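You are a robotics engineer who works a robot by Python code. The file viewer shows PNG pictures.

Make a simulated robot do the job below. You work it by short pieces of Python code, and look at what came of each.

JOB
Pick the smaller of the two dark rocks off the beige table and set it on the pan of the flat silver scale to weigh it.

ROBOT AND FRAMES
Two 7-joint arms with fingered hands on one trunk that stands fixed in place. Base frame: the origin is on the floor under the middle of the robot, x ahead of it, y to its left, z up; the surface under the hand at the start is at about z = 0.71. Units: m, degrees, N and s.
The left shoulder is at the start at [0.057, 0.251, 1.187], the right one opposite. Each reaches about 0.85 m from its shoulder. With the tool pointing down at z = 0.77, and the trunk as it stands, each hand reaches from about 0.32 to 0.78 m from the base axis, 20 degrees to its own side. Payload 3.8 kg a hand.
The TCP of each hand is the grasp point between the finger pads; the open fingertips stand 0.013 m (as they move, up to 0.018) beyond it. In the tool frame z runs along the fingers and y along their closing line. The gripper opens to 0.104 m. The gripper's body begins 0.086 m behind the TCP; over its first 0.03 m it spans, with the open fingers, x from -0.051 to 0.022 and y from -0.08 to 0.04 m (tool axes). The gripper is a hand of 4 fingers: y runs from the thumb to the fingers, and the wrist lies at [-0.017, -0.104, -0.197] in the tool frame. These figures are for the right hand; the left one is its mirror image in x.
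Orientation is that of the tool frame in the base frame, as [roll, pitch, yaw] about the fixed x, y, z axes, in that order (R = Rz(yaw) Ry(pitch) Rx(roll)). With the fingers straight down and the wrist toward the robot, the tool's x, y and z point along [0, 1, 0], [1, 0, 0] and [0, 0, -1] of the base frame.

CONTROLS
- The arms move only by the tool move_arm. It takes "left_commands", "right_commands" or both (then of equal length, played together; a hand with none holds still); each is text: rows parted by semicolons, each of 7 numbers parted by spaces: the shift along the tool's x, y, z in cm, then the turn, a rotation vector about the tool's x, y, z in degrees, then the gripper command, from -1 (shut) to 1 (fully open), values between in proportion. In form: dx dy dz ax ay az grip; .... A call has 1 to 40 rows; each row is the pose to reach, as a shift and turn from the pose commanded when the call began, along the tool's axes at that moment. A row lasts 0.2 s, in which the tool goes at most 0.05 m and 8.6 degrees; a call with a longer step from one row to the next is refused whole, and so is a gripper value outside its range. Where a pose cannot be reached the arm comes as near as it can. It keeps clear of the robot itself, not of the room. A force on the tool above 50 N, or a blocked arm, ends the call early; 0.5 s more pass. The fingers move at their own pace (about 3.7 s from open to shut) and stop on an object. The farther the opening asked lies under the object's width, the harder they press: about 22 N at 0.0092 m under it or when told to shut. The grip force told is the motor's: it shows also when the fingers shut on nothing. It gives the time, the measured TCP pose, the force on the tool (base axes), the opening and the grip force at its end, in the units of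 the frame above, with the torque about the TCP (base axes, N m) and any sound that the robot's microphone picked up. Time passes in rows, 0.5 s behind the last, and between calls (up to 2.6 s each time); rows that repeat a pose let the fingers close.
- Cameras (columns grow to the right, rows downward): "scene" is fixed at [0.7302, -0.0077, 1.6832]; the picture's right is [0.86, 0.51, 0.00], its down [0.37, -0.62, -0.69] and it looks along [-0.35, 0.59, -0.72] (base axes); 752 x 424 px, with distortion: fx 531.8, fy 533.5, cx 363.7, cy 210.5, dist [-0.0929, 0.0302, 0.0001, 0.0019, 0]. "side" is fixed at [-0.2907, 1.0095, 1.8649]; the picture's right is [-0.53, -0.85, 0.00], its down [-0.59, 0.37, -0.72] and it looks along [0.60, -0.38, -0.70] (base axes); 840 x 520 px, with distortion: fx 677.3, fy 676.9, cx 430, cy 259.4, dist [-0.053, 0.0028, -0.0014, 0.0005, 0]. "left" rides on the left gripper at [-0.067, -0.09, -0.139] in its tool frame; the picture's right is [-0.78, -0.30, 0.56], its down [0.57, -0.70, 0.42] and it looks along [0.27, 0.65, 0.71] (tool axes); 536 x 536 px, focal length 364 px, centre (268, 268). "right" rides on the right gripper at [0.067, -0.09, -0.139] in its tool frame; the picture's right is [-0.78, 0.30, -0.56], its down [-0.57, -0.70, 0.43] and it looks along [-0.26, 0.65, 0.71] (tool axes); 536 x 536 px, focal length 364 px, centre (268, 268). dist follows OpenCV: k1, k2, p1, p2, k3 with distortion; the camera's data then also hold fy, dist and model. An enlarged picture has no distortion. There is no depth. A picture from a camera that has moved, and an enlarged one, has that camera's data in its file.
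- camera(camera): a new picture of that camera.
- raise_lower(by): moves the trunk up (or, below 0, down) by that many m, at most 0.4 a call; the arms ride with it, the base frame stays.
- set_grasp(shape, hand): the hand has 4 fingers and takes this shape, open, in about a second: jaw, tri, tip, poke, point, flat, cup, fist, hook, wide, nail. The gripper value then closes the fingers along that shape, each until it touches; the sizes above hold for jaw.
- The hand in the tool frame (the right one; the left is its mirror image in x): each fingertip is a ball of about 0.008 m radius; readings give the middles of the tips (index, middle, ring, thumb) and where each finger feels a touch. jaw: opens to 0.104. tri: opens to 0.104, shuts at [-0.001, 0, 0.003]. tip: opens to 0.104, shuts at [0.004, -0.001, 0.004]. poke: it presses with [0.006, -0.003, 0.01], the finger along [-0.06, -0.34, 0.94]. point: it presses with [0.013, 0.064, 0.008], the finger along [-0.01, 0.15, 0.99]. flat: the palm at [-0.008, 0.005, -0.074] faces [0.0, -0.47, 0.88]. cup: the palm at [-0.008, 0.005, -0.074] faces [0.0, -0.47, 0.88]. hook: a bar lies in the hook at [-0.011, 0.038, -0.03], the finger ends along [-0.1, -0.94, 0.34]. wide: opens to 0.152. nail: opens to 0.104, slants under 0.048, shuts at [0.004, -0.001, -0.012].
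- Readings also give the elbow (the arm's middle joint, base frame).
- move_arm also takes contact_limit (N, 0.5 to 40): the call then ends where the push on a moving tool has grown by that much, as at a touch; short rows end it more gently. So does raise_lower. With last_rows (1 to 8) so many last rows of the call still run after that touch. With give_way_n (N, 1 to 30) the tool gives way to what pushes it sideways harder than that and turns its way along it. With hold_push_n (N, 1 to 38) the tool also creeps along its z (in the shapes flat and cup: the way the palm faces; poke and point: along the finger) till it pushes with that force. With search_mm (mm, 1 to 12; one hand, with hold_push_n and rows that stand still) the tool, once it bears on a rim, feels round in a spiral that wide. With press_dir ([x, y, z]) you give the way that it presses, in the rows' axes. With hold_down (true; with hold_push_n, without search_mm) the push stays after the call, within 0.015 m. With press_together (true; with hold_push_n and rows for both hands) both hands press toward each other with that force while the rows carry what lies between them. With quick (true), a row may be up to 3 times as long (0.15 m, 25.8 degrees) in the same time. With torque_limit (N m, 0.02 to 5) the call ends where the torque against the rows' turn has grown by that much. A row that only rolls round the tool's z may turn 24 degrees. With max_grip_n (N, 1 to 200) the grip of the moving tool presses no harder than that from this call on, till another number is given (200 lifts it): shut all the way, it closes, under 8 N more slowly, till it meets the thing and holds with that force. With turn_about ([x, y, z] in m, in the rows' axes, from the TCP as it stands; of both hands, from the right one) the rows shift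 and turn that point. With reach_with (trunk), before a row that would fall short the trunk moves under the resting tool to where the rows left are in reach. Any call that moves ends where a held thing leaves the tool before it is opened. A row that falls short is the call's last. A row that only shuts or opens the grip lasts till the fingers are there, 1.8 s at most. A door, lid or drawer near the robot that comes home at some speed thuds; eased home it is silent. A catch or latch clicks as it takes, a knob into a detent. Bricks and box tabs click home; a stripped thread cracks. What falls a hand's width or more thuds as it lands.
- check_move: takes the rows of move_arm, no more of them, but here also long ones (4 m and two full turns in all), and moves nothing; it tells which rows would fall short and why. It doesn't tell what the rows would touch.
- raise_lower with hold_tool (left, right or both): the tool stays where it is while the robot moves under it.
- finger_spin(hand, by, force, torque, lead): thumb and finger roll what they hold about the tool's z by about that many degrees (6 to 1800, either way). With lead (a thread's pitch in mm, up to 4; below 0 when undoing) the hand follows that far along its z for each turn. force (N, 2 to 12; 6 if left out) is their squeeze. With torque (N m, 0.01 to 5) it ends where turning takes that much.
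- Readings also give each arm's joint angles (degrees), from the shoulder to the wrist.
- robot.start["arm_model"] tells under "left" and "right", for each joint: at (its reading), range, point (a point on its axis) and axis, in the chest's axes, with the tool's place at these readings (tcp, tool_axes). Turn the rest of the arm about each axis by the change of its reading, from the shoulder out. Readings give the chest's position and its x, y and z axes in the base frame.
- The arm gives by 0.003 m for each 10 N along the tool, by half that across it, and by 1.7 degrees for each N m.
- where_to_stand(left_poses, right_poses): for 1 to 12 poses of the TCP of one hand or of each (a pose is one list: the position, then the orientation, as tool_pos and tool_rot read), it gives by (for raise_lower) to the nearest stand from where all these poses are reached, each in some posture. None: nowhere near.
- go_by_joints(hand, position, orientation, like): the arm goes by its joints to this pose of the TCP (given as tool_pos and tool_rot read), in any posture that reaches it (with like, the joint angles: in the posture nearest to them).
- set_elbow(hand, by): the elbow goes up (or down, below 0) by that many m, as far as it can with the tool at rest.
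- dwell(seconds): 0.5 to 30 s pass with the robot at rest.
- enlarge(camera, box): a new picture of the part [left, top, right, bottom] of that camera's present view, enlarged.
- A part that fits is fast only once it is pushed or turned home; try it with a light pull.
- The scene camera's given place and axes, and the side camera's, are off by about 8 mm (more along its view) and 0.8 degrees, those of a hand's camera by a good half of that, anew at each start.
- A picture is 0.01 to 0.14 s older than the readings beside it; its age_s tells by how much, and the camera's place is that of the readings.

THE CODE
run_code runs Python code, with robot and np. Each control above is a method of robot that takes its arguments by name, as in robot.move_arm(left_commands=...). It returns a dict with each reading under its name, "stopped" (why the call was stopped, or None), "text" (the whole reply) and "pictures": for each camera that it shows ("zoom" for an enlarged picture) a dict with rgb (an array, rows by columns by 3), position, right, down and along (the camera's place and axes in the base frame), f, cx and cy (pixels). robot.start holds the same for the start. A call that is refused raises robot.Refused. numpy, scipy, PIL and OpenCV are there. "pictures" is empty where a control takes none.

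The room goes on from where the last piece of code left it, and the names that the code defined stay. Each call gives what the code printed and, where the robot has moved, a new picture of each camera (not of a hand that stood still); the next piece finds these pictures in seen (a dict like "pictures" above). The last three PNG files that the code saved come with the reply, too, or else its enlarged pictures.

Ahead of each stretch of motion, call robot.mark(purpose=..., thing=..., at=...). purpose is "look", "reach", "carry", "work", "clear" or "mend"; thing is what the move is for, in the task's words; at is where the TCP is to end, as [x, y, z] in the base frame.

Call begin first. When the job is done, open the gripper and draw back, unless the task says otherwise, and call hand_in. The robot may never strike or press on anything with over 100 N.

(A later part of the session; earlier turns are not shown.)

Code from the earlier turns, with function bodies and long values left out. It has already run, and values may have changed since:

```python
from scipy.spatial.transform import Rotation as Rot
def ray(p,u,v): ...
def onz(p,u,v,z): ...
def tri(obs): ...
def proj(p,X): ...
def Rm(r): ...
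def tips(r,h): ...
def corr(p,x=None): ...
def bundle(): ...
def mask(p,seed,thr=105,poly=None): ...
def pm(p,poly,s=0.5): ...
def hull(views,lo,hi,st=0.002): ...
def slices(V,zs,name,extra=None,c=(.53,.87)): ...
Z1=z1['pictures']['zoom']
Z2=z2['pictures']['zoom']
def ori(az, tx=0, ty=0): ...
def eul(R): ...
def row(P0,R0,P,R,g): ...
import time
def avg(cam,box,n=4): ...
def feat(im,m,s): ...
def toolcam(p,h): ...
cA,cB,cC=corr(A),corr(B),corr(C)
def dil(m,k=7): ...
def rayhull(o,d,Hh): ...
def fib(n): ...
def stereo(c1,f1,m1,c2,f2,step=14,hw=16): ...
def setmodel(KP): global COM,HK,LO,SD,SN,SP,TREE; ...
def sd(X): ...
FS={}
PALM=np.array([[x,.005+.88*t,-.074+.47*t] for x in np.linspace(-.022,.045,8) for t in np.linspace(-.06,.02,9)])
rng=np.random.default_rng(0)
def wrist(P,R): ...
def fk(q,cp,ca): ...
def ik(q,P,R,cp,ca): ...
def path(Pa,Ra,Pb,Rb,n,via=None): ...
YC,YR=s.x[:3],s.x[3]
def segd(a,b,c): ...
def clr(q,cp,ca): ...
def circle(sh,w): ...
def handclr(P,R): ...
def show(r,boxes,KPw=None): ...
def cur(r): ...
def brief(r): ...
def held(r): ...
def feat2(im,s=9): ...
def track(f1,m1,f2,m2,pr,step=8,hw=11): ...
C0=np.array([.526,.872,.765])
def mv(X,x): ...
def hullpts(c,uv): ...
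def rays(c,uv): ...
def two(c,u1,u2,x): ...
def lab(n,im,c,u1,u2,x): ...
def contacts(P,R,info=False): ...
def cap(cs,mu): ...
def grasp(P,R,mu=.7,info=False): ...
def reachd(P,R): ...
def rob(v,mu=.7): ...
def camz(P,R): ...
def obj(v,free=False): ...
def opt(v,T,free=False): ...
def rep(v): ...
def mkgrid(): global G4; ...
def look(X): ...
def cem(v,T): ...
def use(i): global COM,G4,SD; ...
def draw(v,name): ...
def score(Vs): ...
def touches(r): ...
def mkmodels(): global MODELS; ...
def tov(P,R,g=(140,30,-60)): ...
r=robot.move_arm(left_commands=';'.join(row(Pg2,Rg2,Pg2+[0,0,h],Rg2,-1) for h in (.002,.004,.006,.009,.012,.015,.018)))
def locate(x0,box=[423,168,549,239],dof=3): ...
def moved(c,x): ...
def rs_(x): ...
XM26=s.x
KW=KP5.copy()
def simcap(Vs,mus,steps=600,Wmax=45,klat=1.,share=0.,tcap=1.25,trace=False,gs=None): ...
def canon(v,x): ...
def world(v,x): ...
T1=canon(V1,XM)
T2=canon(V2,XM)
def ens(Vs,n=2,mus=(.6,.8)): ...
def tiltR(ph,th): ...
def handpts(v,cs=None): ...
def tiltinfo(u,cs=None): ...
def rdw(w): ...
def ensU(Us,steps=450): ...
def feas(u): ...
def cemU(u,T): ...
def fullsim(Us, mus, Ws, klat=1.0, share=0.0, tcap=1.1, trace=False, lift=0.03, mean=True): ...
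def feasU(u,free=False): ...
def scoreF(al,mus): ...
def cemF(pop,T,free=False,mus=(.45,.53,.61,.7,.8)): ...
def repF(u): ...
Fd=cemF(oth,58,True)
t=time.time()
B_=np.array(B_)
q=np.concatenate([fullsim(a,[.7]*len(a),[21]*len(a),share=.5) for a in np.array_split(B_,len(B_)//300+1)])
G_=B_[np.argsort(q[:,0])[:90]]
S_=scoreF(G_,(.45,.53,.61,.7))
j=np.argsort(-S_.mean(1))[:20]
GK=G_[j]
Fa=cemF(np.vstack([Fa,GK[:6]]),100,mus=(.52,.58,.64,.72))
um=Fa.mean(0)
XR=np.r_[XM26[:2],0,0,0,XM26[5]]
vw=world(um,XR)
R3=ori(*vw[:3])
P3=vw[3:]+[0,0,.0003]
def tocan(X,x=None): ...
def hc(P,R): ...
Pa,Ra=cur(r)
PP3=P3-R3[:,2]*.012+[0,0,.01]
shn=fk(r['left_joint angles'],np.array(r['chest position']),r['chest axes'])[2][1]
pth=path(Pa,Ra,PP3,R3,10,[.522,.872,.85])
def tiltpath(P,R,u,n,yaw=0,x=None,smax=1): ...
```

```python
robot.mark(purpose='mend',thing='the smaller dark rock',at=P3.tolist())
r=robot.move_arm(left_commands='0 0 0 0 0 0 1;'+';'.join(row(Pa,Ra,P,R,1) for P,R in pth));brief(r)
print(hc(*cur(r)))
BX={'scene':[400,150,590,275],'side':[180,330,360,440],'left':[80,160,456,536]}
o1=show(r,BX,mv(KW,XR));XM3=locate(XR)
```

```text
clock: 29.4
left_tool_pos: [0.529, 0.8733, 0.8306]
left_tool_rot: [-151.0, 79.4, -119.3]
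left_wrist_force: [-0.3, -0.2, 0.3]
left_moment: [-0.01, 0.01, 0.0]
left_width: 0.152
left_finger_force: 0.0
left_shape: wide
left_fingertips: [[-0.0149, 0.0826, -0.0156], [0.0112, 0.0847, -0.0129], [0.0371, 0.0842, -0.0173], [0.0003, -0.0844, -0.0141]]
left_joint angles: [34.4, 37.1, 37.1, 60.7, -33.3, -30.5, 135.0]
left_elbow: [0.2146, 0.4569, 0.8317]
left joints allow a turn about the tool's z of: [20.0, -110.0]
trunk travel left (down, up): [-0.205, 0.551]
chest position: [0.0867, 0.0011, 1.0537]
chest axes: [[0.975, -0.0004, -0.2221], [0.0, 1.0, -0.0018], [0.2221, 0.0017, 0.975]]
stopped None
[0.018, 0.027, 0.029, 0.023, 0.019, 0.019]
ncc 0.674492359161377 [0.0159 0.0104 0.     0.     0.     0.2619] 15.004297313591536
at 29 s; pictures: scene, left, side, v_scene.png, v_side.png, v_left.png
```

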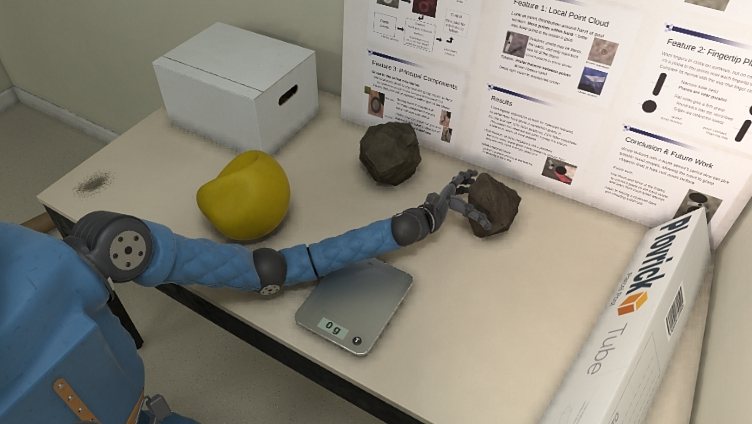

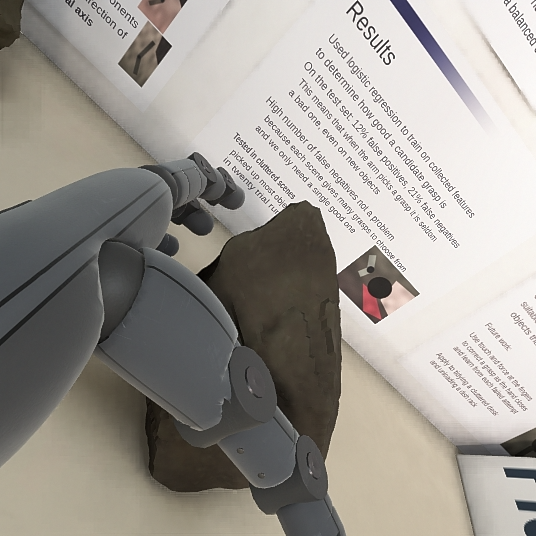

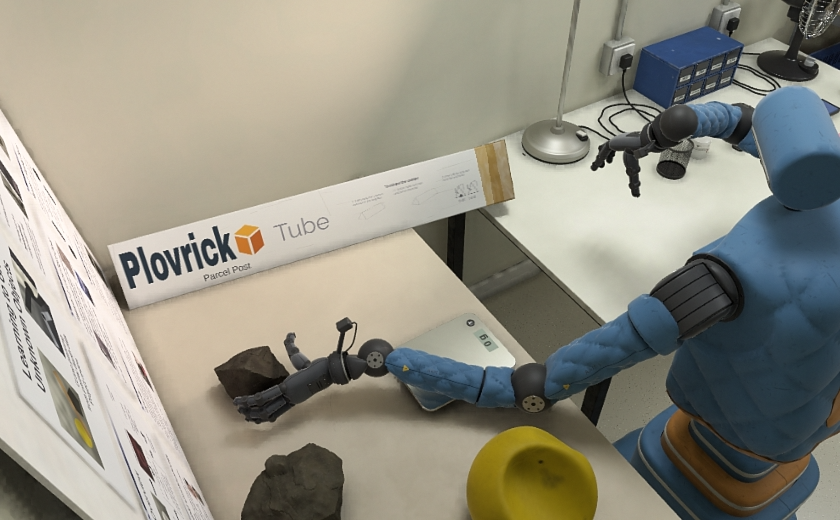

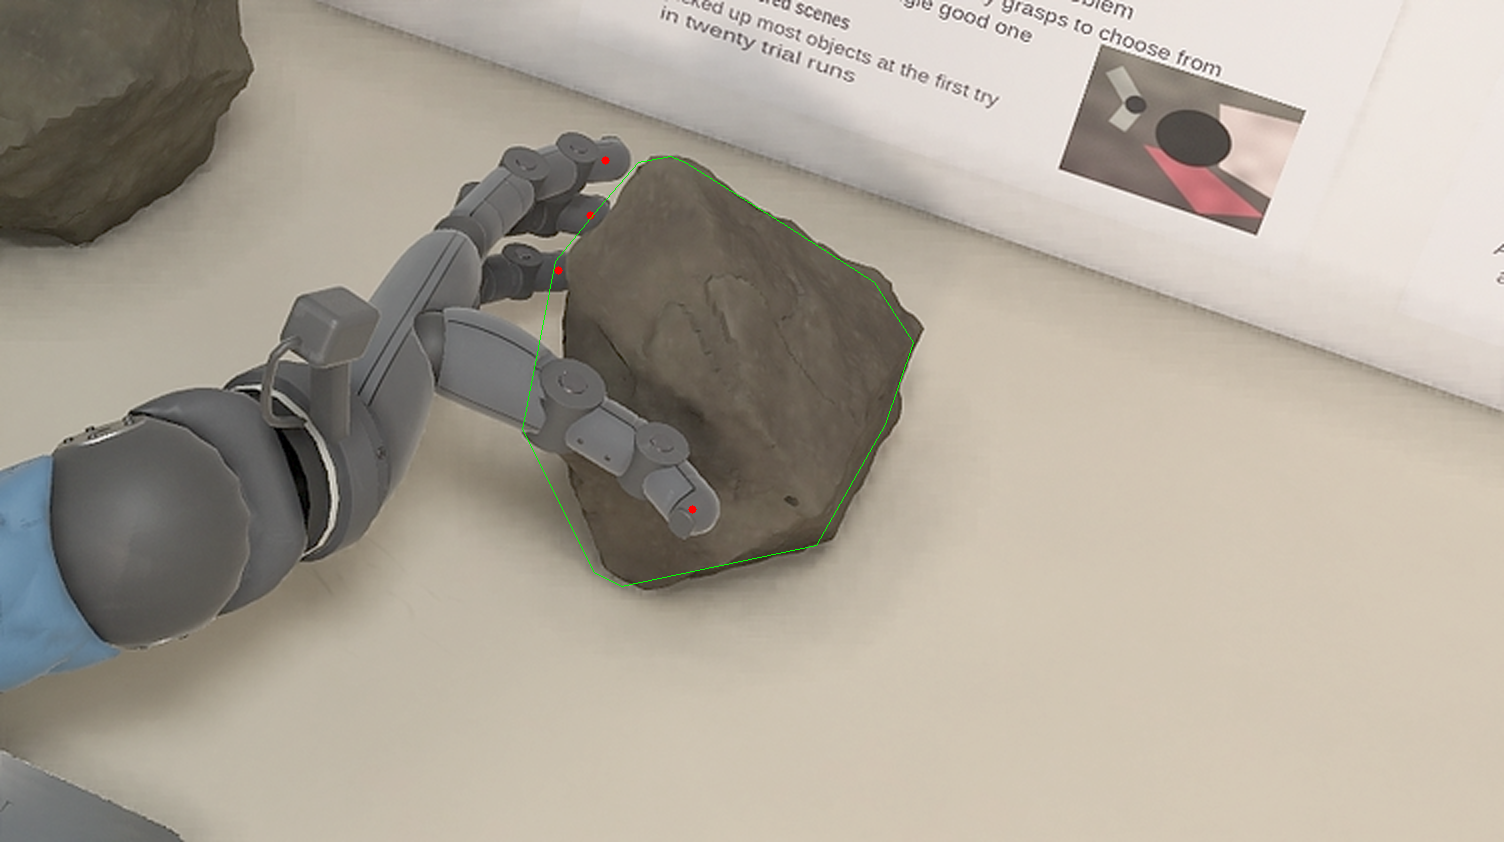

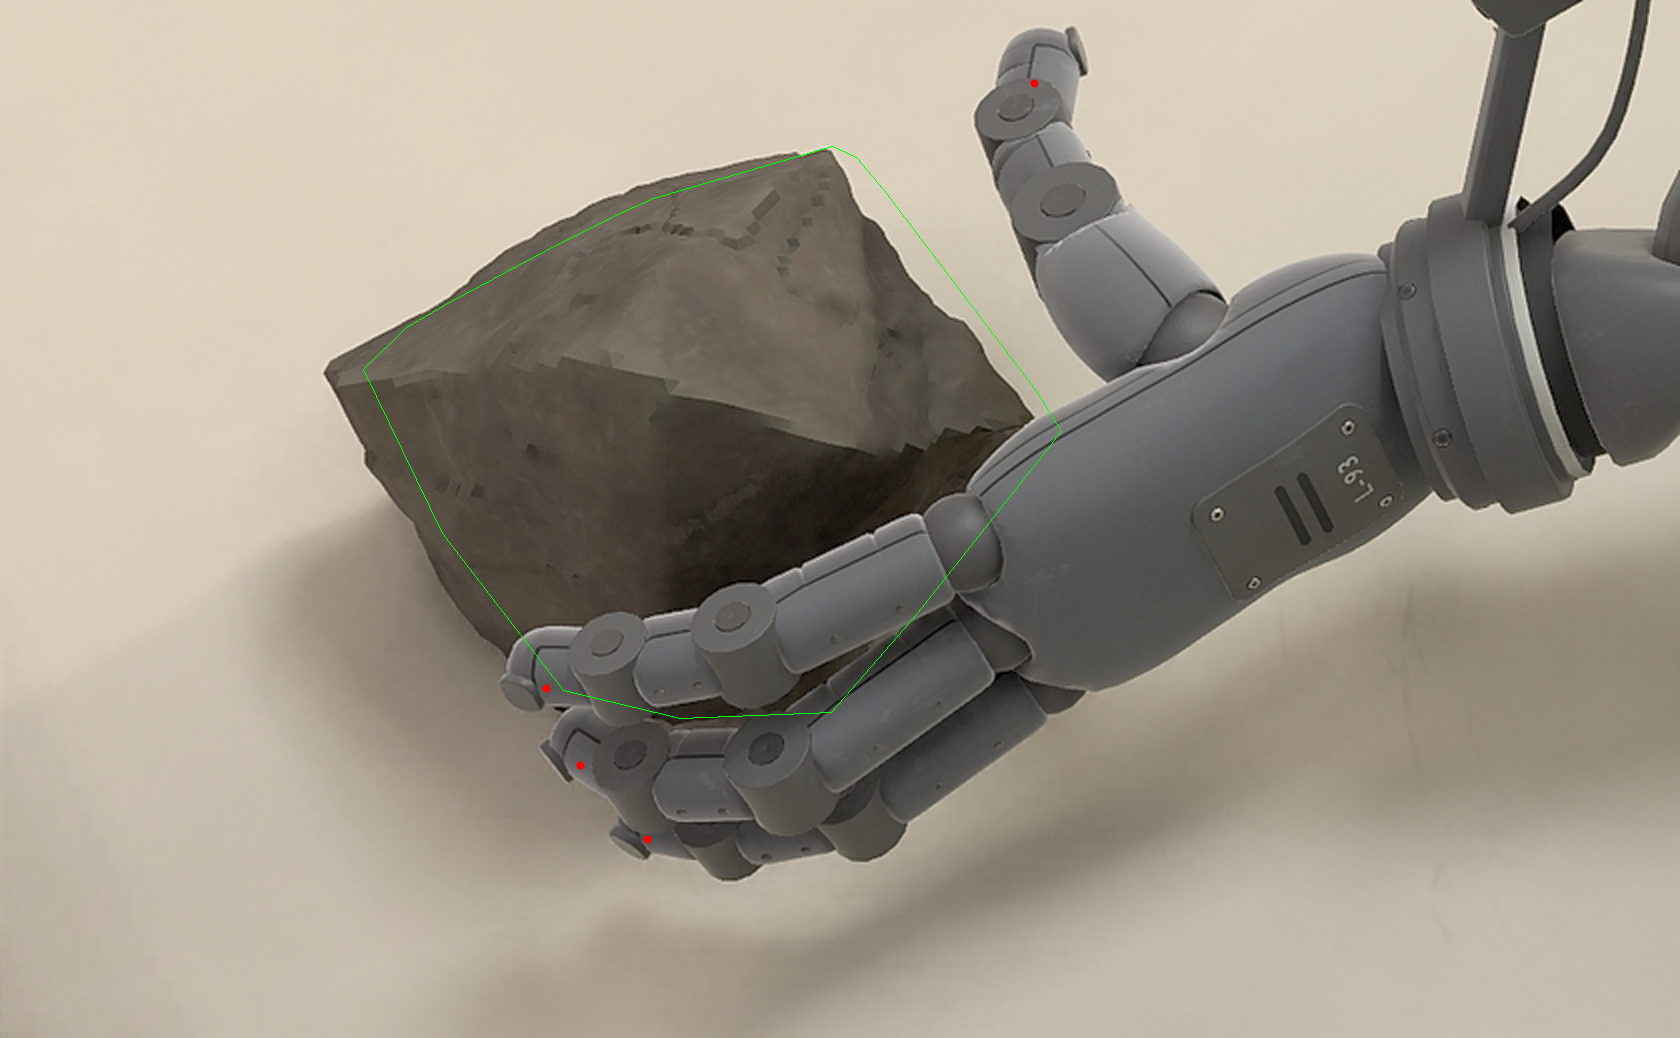

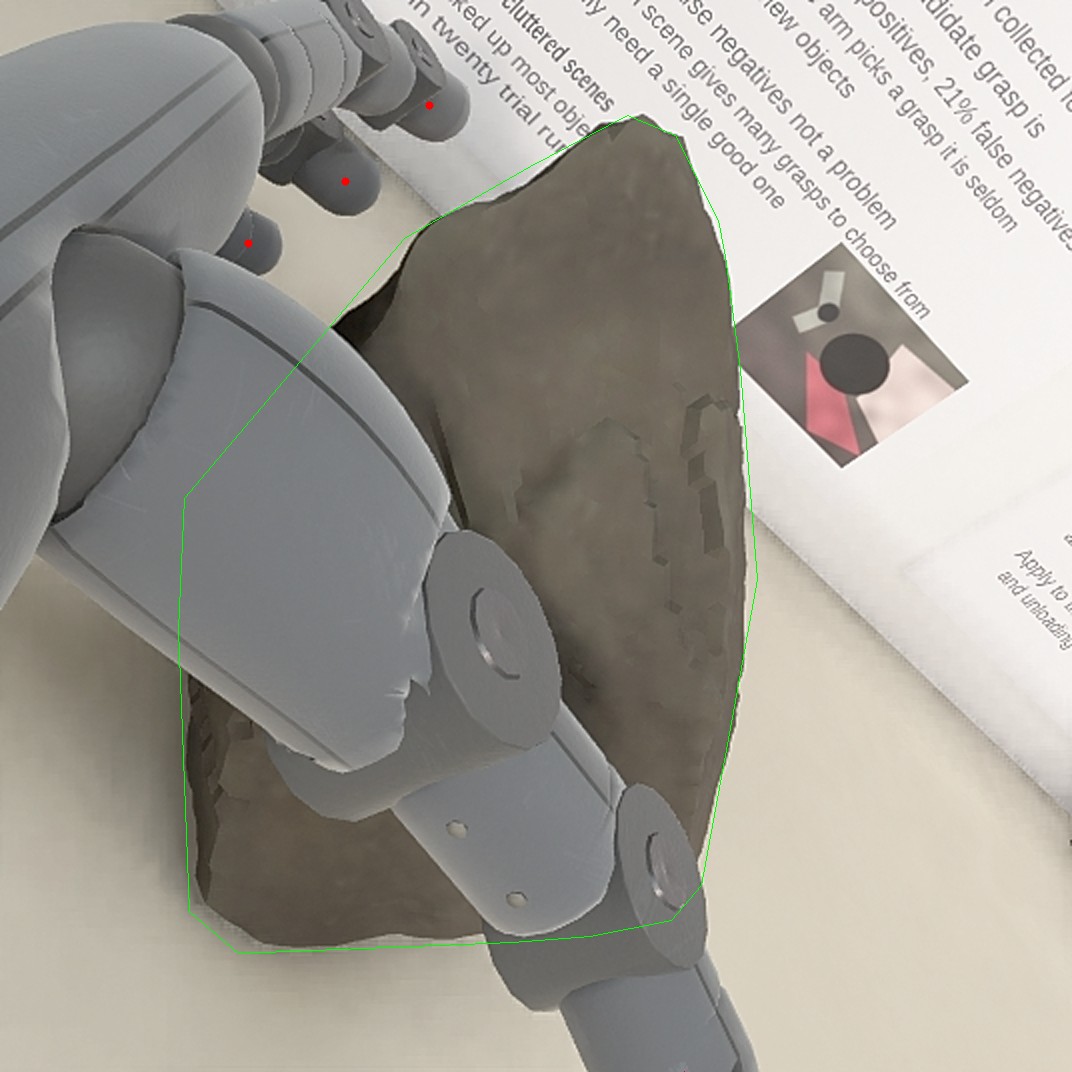

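```python
XR=XM3.copy();vw=world(um,XR);R3=ori(*vw[:3]);P3=vw[3:]+[0,0,.0003];print(vw)
Pa,Ra=cur(r)
robot.mark(purpose='mend',thing='the smaller dark rock',at=P3.tolist())
r=robot.move_arm(left_commands=';'.join(row(Pa,Ra,P,R,1) for P,R in path(Pa,Ra,P3,R3,6)),contact_limit=4);brief(r);print(hc(*cur(r)),canon(tov(*cur(r),(120,-6,-80)),XR))
if r['stopped'] is None and np.linalg.norm(cur(r)[0]-P3)<.004:
    r=robot.move_arm(left_commands='0 0 0 0 0 0 -1;0 0 0 0 0 0 -1');brief(r);touches(r)
o1=show(r,BX,mv(KW,XR))
```

```text
[125.4971  -6.0474 -80.6878   0.5452   0.882    0.8181]
clock: 31.3
left_tool_pos: [0.5451, 0.8807, 0.8193]
left_tool_rot: [-146.6, 78.9, -111.9]
left_wrist_force: [0.6, 0.2, -0.1]
left_moment: [0.02, 0.03, 0.0]
left_width: 0.152
left_finger_force: 0.0
left_shape: wide
left_fingertips: [[-0.0149, 0.0826, -0.0156], [0.0112, 0.0847, -0.0129], [0.0371, 0.0842, -0.0173], [0.0003, -0.0844, -0.0141]]
left_joint angles: [42.6, 36.1, 37.4, 51.0, -46.9, -28.2, 143.2]
left_elbow: [0.2465, 0.4543, 0.8442]
left joints allow a turn about the tool's z of: [20.0, -100.0]
trunk travel left (down, up): [-0.205, 0.551]
chest position: [0.0868, 0.0011, 1.0537]
chest axes: [[0.975, -0.0004, -0.2222], [0.0, 1.0, -0.0018], [0.2222, 0.0017, 0.975]]
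stopped None
[0.007, 0.016, 0.019, 0.014, 0.004, 0.007] [110.1911  -6.0836 -80.6981   0.5287   0.8696   0.8193]
clock: 35.0
left_tool_pos: [0.544, 0.8816, 0.8203]
left_tool_rot: [-146.3, 78.9, -111.6]
left_wrist_force: [-4.1, -2.4, 1.1]
left_mean force: [-1.41, 0.3, -0.06]
left_moment: [0.02, -0.02, -0.16]
left_width: 0.1032
left_finger_force: 22.0
left_shape: wide
left_fingertips: [[-0.012, 0.0601, 0.0016], [0.0107, 0.0619, 0.0035], [0.0346, 0.0642, -0.0017], [0.0001, -0.055, 0.0024]]
left_touch: [[-0.0118, 0.0488, -0.029], [0.0123, 0.0561, 0.0029], [0.0339, 0.0592, 0.0015], [-0.0001, -0.0496, 0.0046]]
left_joint angles: [42.6, 36.1, 37.4, 51.1, -46.7, -28.2, 143.0]
left_elbow: [0.2465, 0.4543, 0.8442]
left joints allow a turn about the tool's z of: [20.0, -100.0]
trunk travel left (down, up): [-0.205, 0.551]
chest position: [0.0849, 0.0021, 1.0536]
chest axes: [[0.9751, -0.0003, -0.2217], [-0.0001, 1.0, -0.0015], [0.2217, 0.0014, 0.9751]]
stopped None
i [0.4932 0.9073 0.8313] [ 0.57  0.8  -0.18] 0.0326
m [0.5133 0.9266 0.8018] [-0.45  0.88  0.14] 0.006
r [0.5089 0.9245 0.7805] [-0.92  0.36 -0.12] 0.006
t [0.5762 0.8439 0.825 ] [ 0.22 -0.97  0.13] 0.0058
at 35 s; pictures: scene, left, side, v_scene.png, v_side.png, v_left.png
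```

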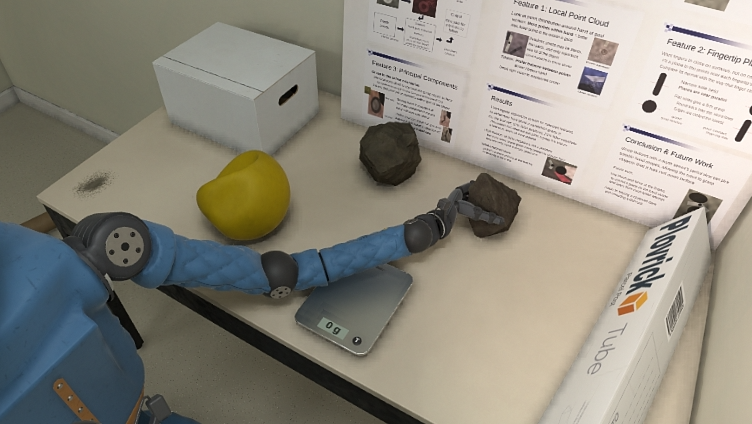

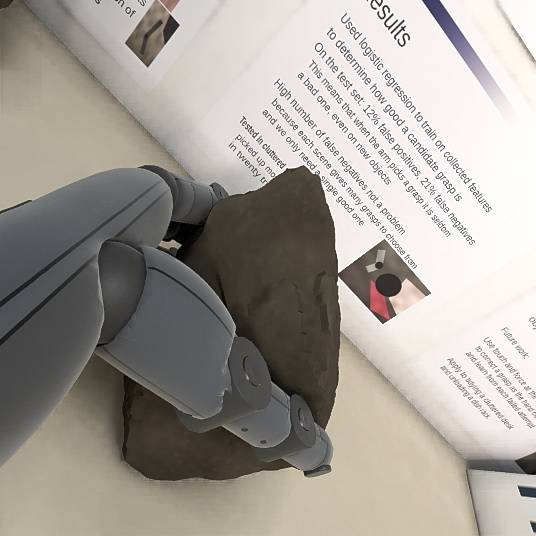

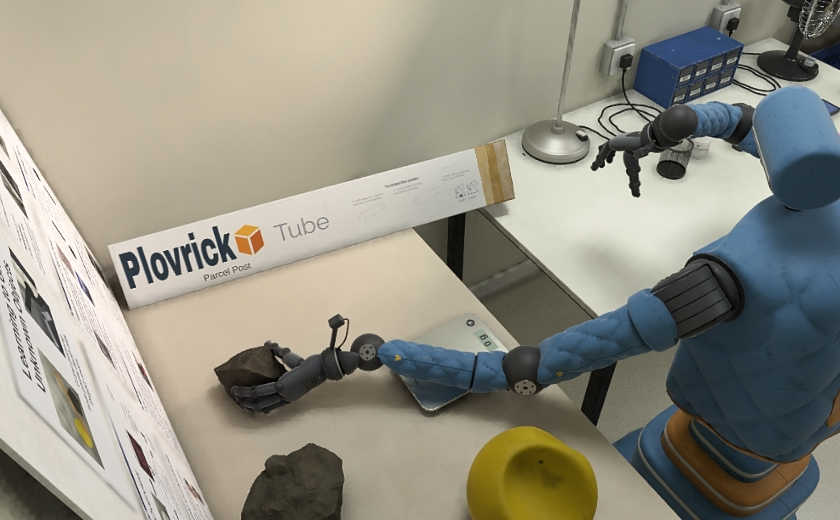

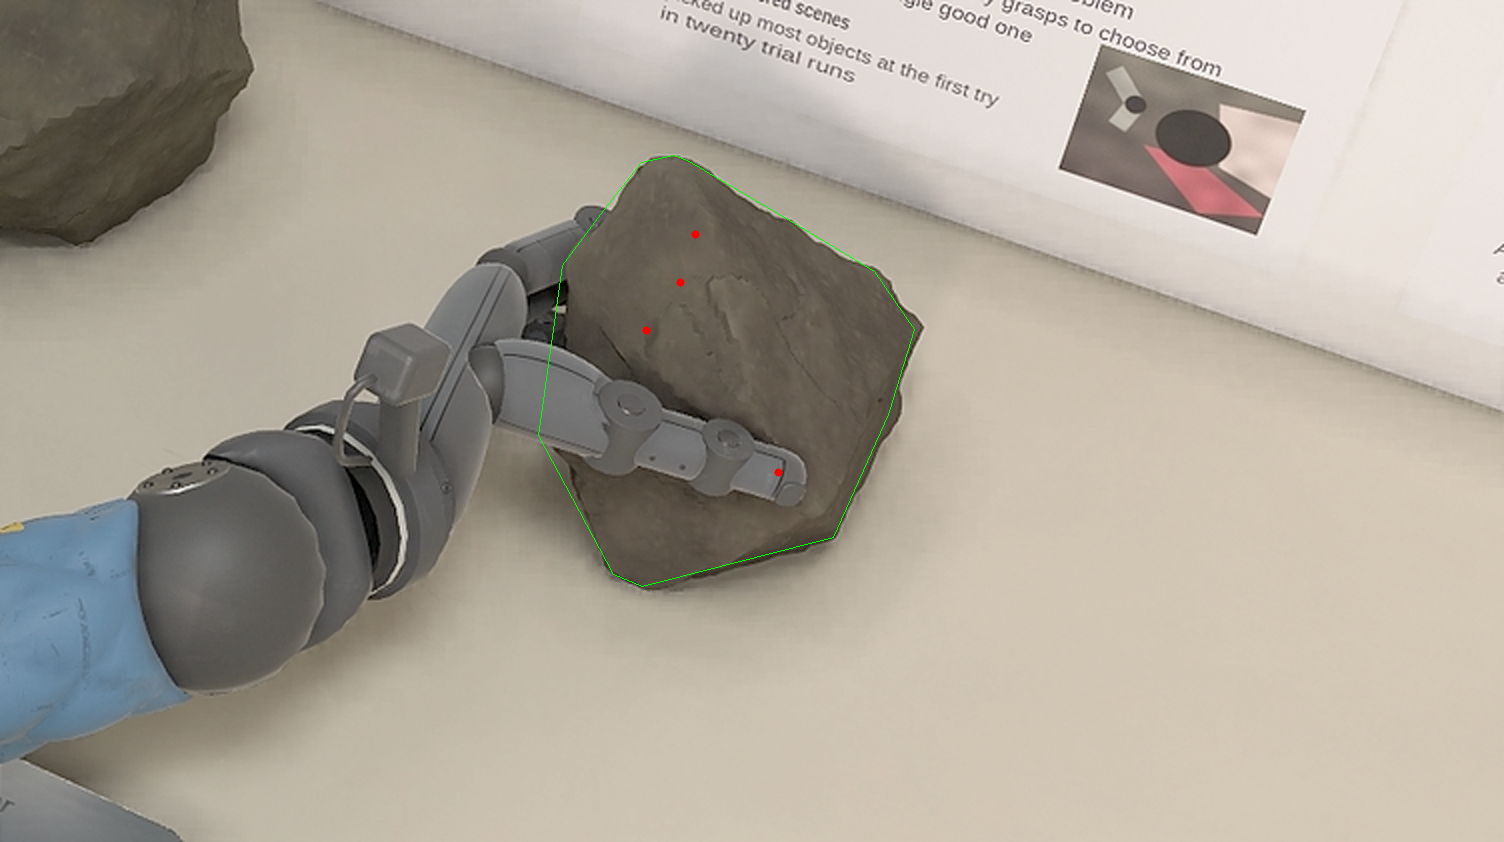

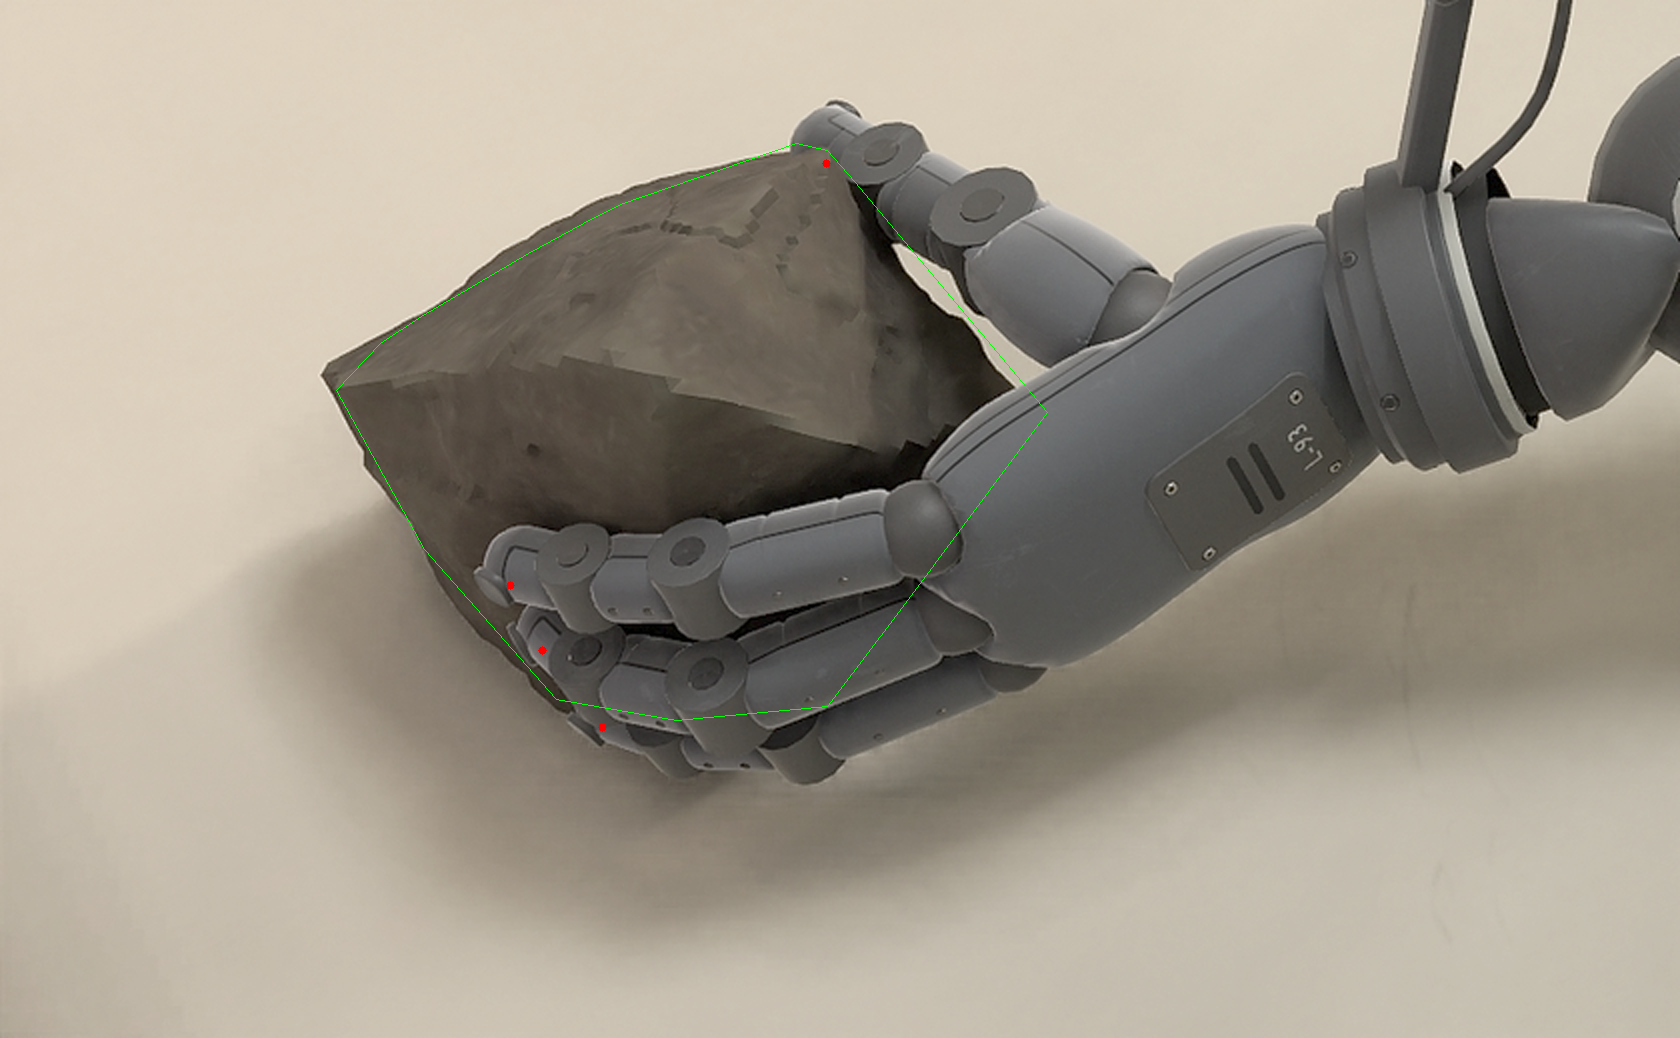

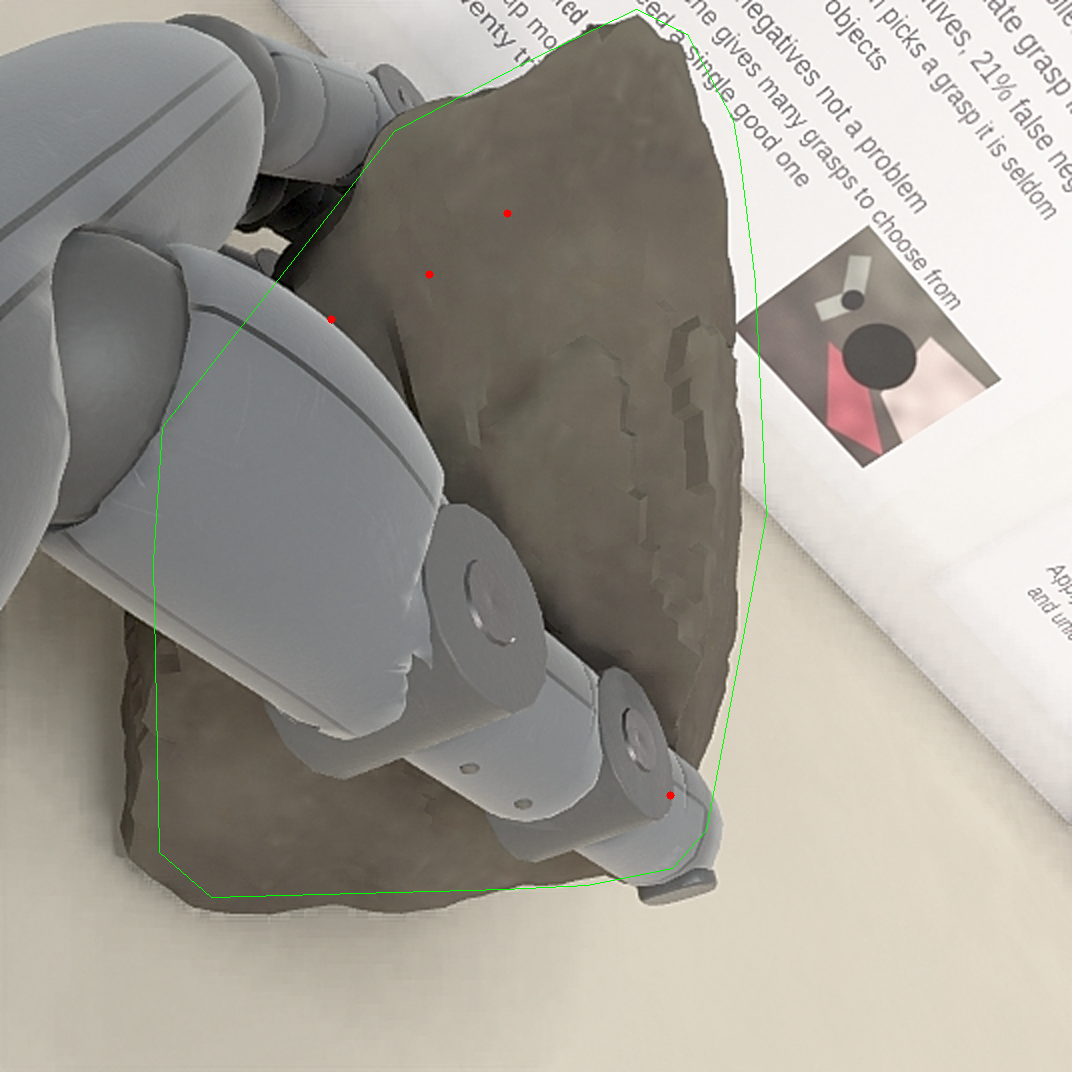

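```python
Pg3,Rg3=cur(r);ref=o1;KT=(mv(KW,XR)-Pg3)@Rg3;CT=(mv(COM,XR)-Pg3)@Rg3
g3=canon(tov(Pg3,Rg3,(120,-6,-80)),XR)
C_=[np.r_[g3,ph,59,d,k] for ph in (105,116,128) for d in (.015,.021) for k in (.3,.7)]
S_=np.mean([scoreF(C_,(.48,.54,.6,.7)) for _ in range(5)],0)
for u,a in zip(C_,S_):print(u[6:],a.round(2))
Xh,rh=handpts(g3);HT=(Xh-g3[3:])@ori(*g3[:3])
for P,R in tiltpath(Pg3,Rg3,np.r_[g3,116,59,.018,.6],12,12):
    d,E_,c=circle(shn,wrist(P,R));print(P,round(((P+HT@R.T)[:,2]-rh).min()-.7635,4),wrist(P,R),round(d,3),c[:4].round(3))
```

```text
[105.     59.      0.015   0.3  ] [0.   0.1  0.51 0.84]
[105.     59.      0.015   0.7  ] [0.   0.1  0.51 0.84]
[105.     59.      0.021   0.3  ] [0.   0.   0.17 0.78]
[105.     59.      0.021   0.7  ] [0.   0.   0.21 0.78]
[116.     59.      0.015   0.3  ] [0.04 0.34 0.72 0.86]
[116.     59.      0.015   0.7  ] [0.08 0.48 0.77 0.86]
[116.     59.      0.021   0.3  ] [0.   0.14 0.55 0.85]
[116.     59.      0.021   0.7  ] [0.   0.18 0.5  0.85]
[128.     59.      0.015   0.3  ] [0.08 0.33 0.71 0.85]
[128.     59.      0.015   0.7  ] [0.13 0.47 0.77 0.86]
[128.     59.      0.021   0.3  ] [0.   0.14 0.57 0.84]
[128.     59.      0.021   0.7  ] [0.   0.14 0.57 0.84]
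[0.5416 0.8844 0.8246] 0.0068 [0.4378 0.6893 0.8574] 0.585 [0.097 0.069 0.044 0.025]
[0.5391 0.8872 0.8287] 0.0064 [0.4341 0.694  0.8682] 0.583 [0.094 0.066 0.041 0.021]
[0.5367 0.89   0.8333] 0.0069 [0.4307 0.6987 0.8791] 0.581 [0.092 0.063 0.037 0.018]
[0.5343 0.8927 0.8374] 0.0069 [0.4273 0.7035 0.8892] 0.58 [0.09  0.061 0.035 0.016]
[0.5318 0.8955 0.8412] 0.0072 [0.4242 0.7083 0.8987] 0.58 [0.087 0.058 0.033 0.014]
[0.5293 0.8982 0.8446] 0.0074 [0.4211 0.7131 0.9072] 0.58 [0.085 0.056 0.031 0.013]
[0.5268 0.9009 0.8474] 0.0076 [0.4182 0.7177 0.9148] 0.58 [0.083 0.055 0.03  0.012]
[0.5243 0.9035 0.8497] 0.0077 [0.4154 0.7221 0.9214] 0.581 [0.081 0.053 0.029 0.012]
[0.5218 0.9061 0.8515] 0.0078 [0.4127 0.7263 0.9268] 0.581 [0.08  0.052 0.028 0.012]
[0.5193 0.9086 0.8527] 0.0079 [0.4102 0.7301 0.9312] 0.582 [0.078 0.051 0.027 0.012]
[0.5168 0.911  0.8534] 0.008 [0.4079 0.7336 0.9345] 0.583 [0.077 0.05  0.027 0.012]
[0.5143 0.9133 0.8536] 0.0081 [0.4057 0.7366 0.9367] 0.584 [0.076 0.049 0.027 0.012]
at 35 s; pictures: none, as the robot has not moved
```

```python
tp=tiltpath(Pg3,Rg3,np.r_[g3,122,59,.014,.7],12,12)
tp=[(P+[0,0,e],R) for (P,R),e in zip(tp,[0]*8+[.001,.003,.006,.010])];tp.append((tp[-1][0]+[0,0,.005],tp[-1][1]))
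c=robot.check_move(left_commands=';'.join(row(Pg3,Rg3,P,R,-1) for P,R in tp));print(c['text'])
if 'every row' in c['text']:
    robot.mark(purpose='carry',thing='the smaller dark rock',at=[.39,.55,.84])
    r=robot.move_arm(left_commands=';'.join(row(Pg3,Rg3,P,R,-1) for P,R in tp[:6]));brief(r);touches(r)
    if r['stopped'] is None and r['left_wrist_force'][2]<-9 and r['left_finger_force']>14 and r['left_width']>.094 and np.linalg.norm(np.array(r['left_elbow'])-YC)>.19:
        r=robot.move_arm(left_commands=';'.join(row(*tp[5],P,R,-1) for P,R in tp[6:]));brief(r);touches(r)
BX={'scene':[380,130,590,270],'side':[170,330,360,446],'left':[80,160,456,536]}
o1=show(r,BX,held(r))
```

```text
every row is in reach
left fingertips at the last pose, as now bent (base frame): [[0.487, 0.946, 0.816], [0.503, 0.933, 0.805], [0.515, 0.917, 0.791], [0.525, 0.895, 0.913]]
clock: 36.7
left_tool_pos: [0.5284, 0.8977, 0.842]
left_tool_rot: [-93.0, 56.1, -57.5]
left_wrist_force: [-3.1, 0.8, -2.1]
left_moment: [0.13, 0.06, -0.02]
left_width: 0.0936
left_finger_force: 20.3
left_shape: wide
left_fingertips: [[-0.0121, 0.0524, 0.005], [0.0112, 0.0569, 0.0039], [0.0346, 0.0642, -0.0017], [-0.002, -0.0432, 0.0038]]
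left_touch: [-, [0.0134, 0.0524, 0.0059], [0.0346, 0.0593, 0.0027], [-0.0001, -0.0382, 0.0082]]
left_joint angles: [44.5, 37.6, 43.7, 55.8, -19.0, -36.4, 137.7]
left_elbow: [0.2459, 0.4625, 0.8573]
left joints allow a turn about the tool's z of: [30.0, -80.0]
trunk travel left (down, up): [-0.205, 0.551]
chest position: [0.0869, 0.0023, 1.0538]
chest axes: [[0.975, -0.0004, -0.2224], [-0.0002, 1.0, -0.0024], [0.2224, 0.0024, 0.975]]
stopped None
m [0.5116 0.9299 0.8015] [-0.83  0.54 -0.12] 0.0054
r [0.512  0.9228 0.7802] [-0.91  0.12 -0.39] 0.0066
t [0.5538 0.8768 0.8631] [-0.25 -0.72  0.65] 0.0069
at 37 s; pictures: scene, left, side, v_scene.png, v_side.png, v_left.png
```

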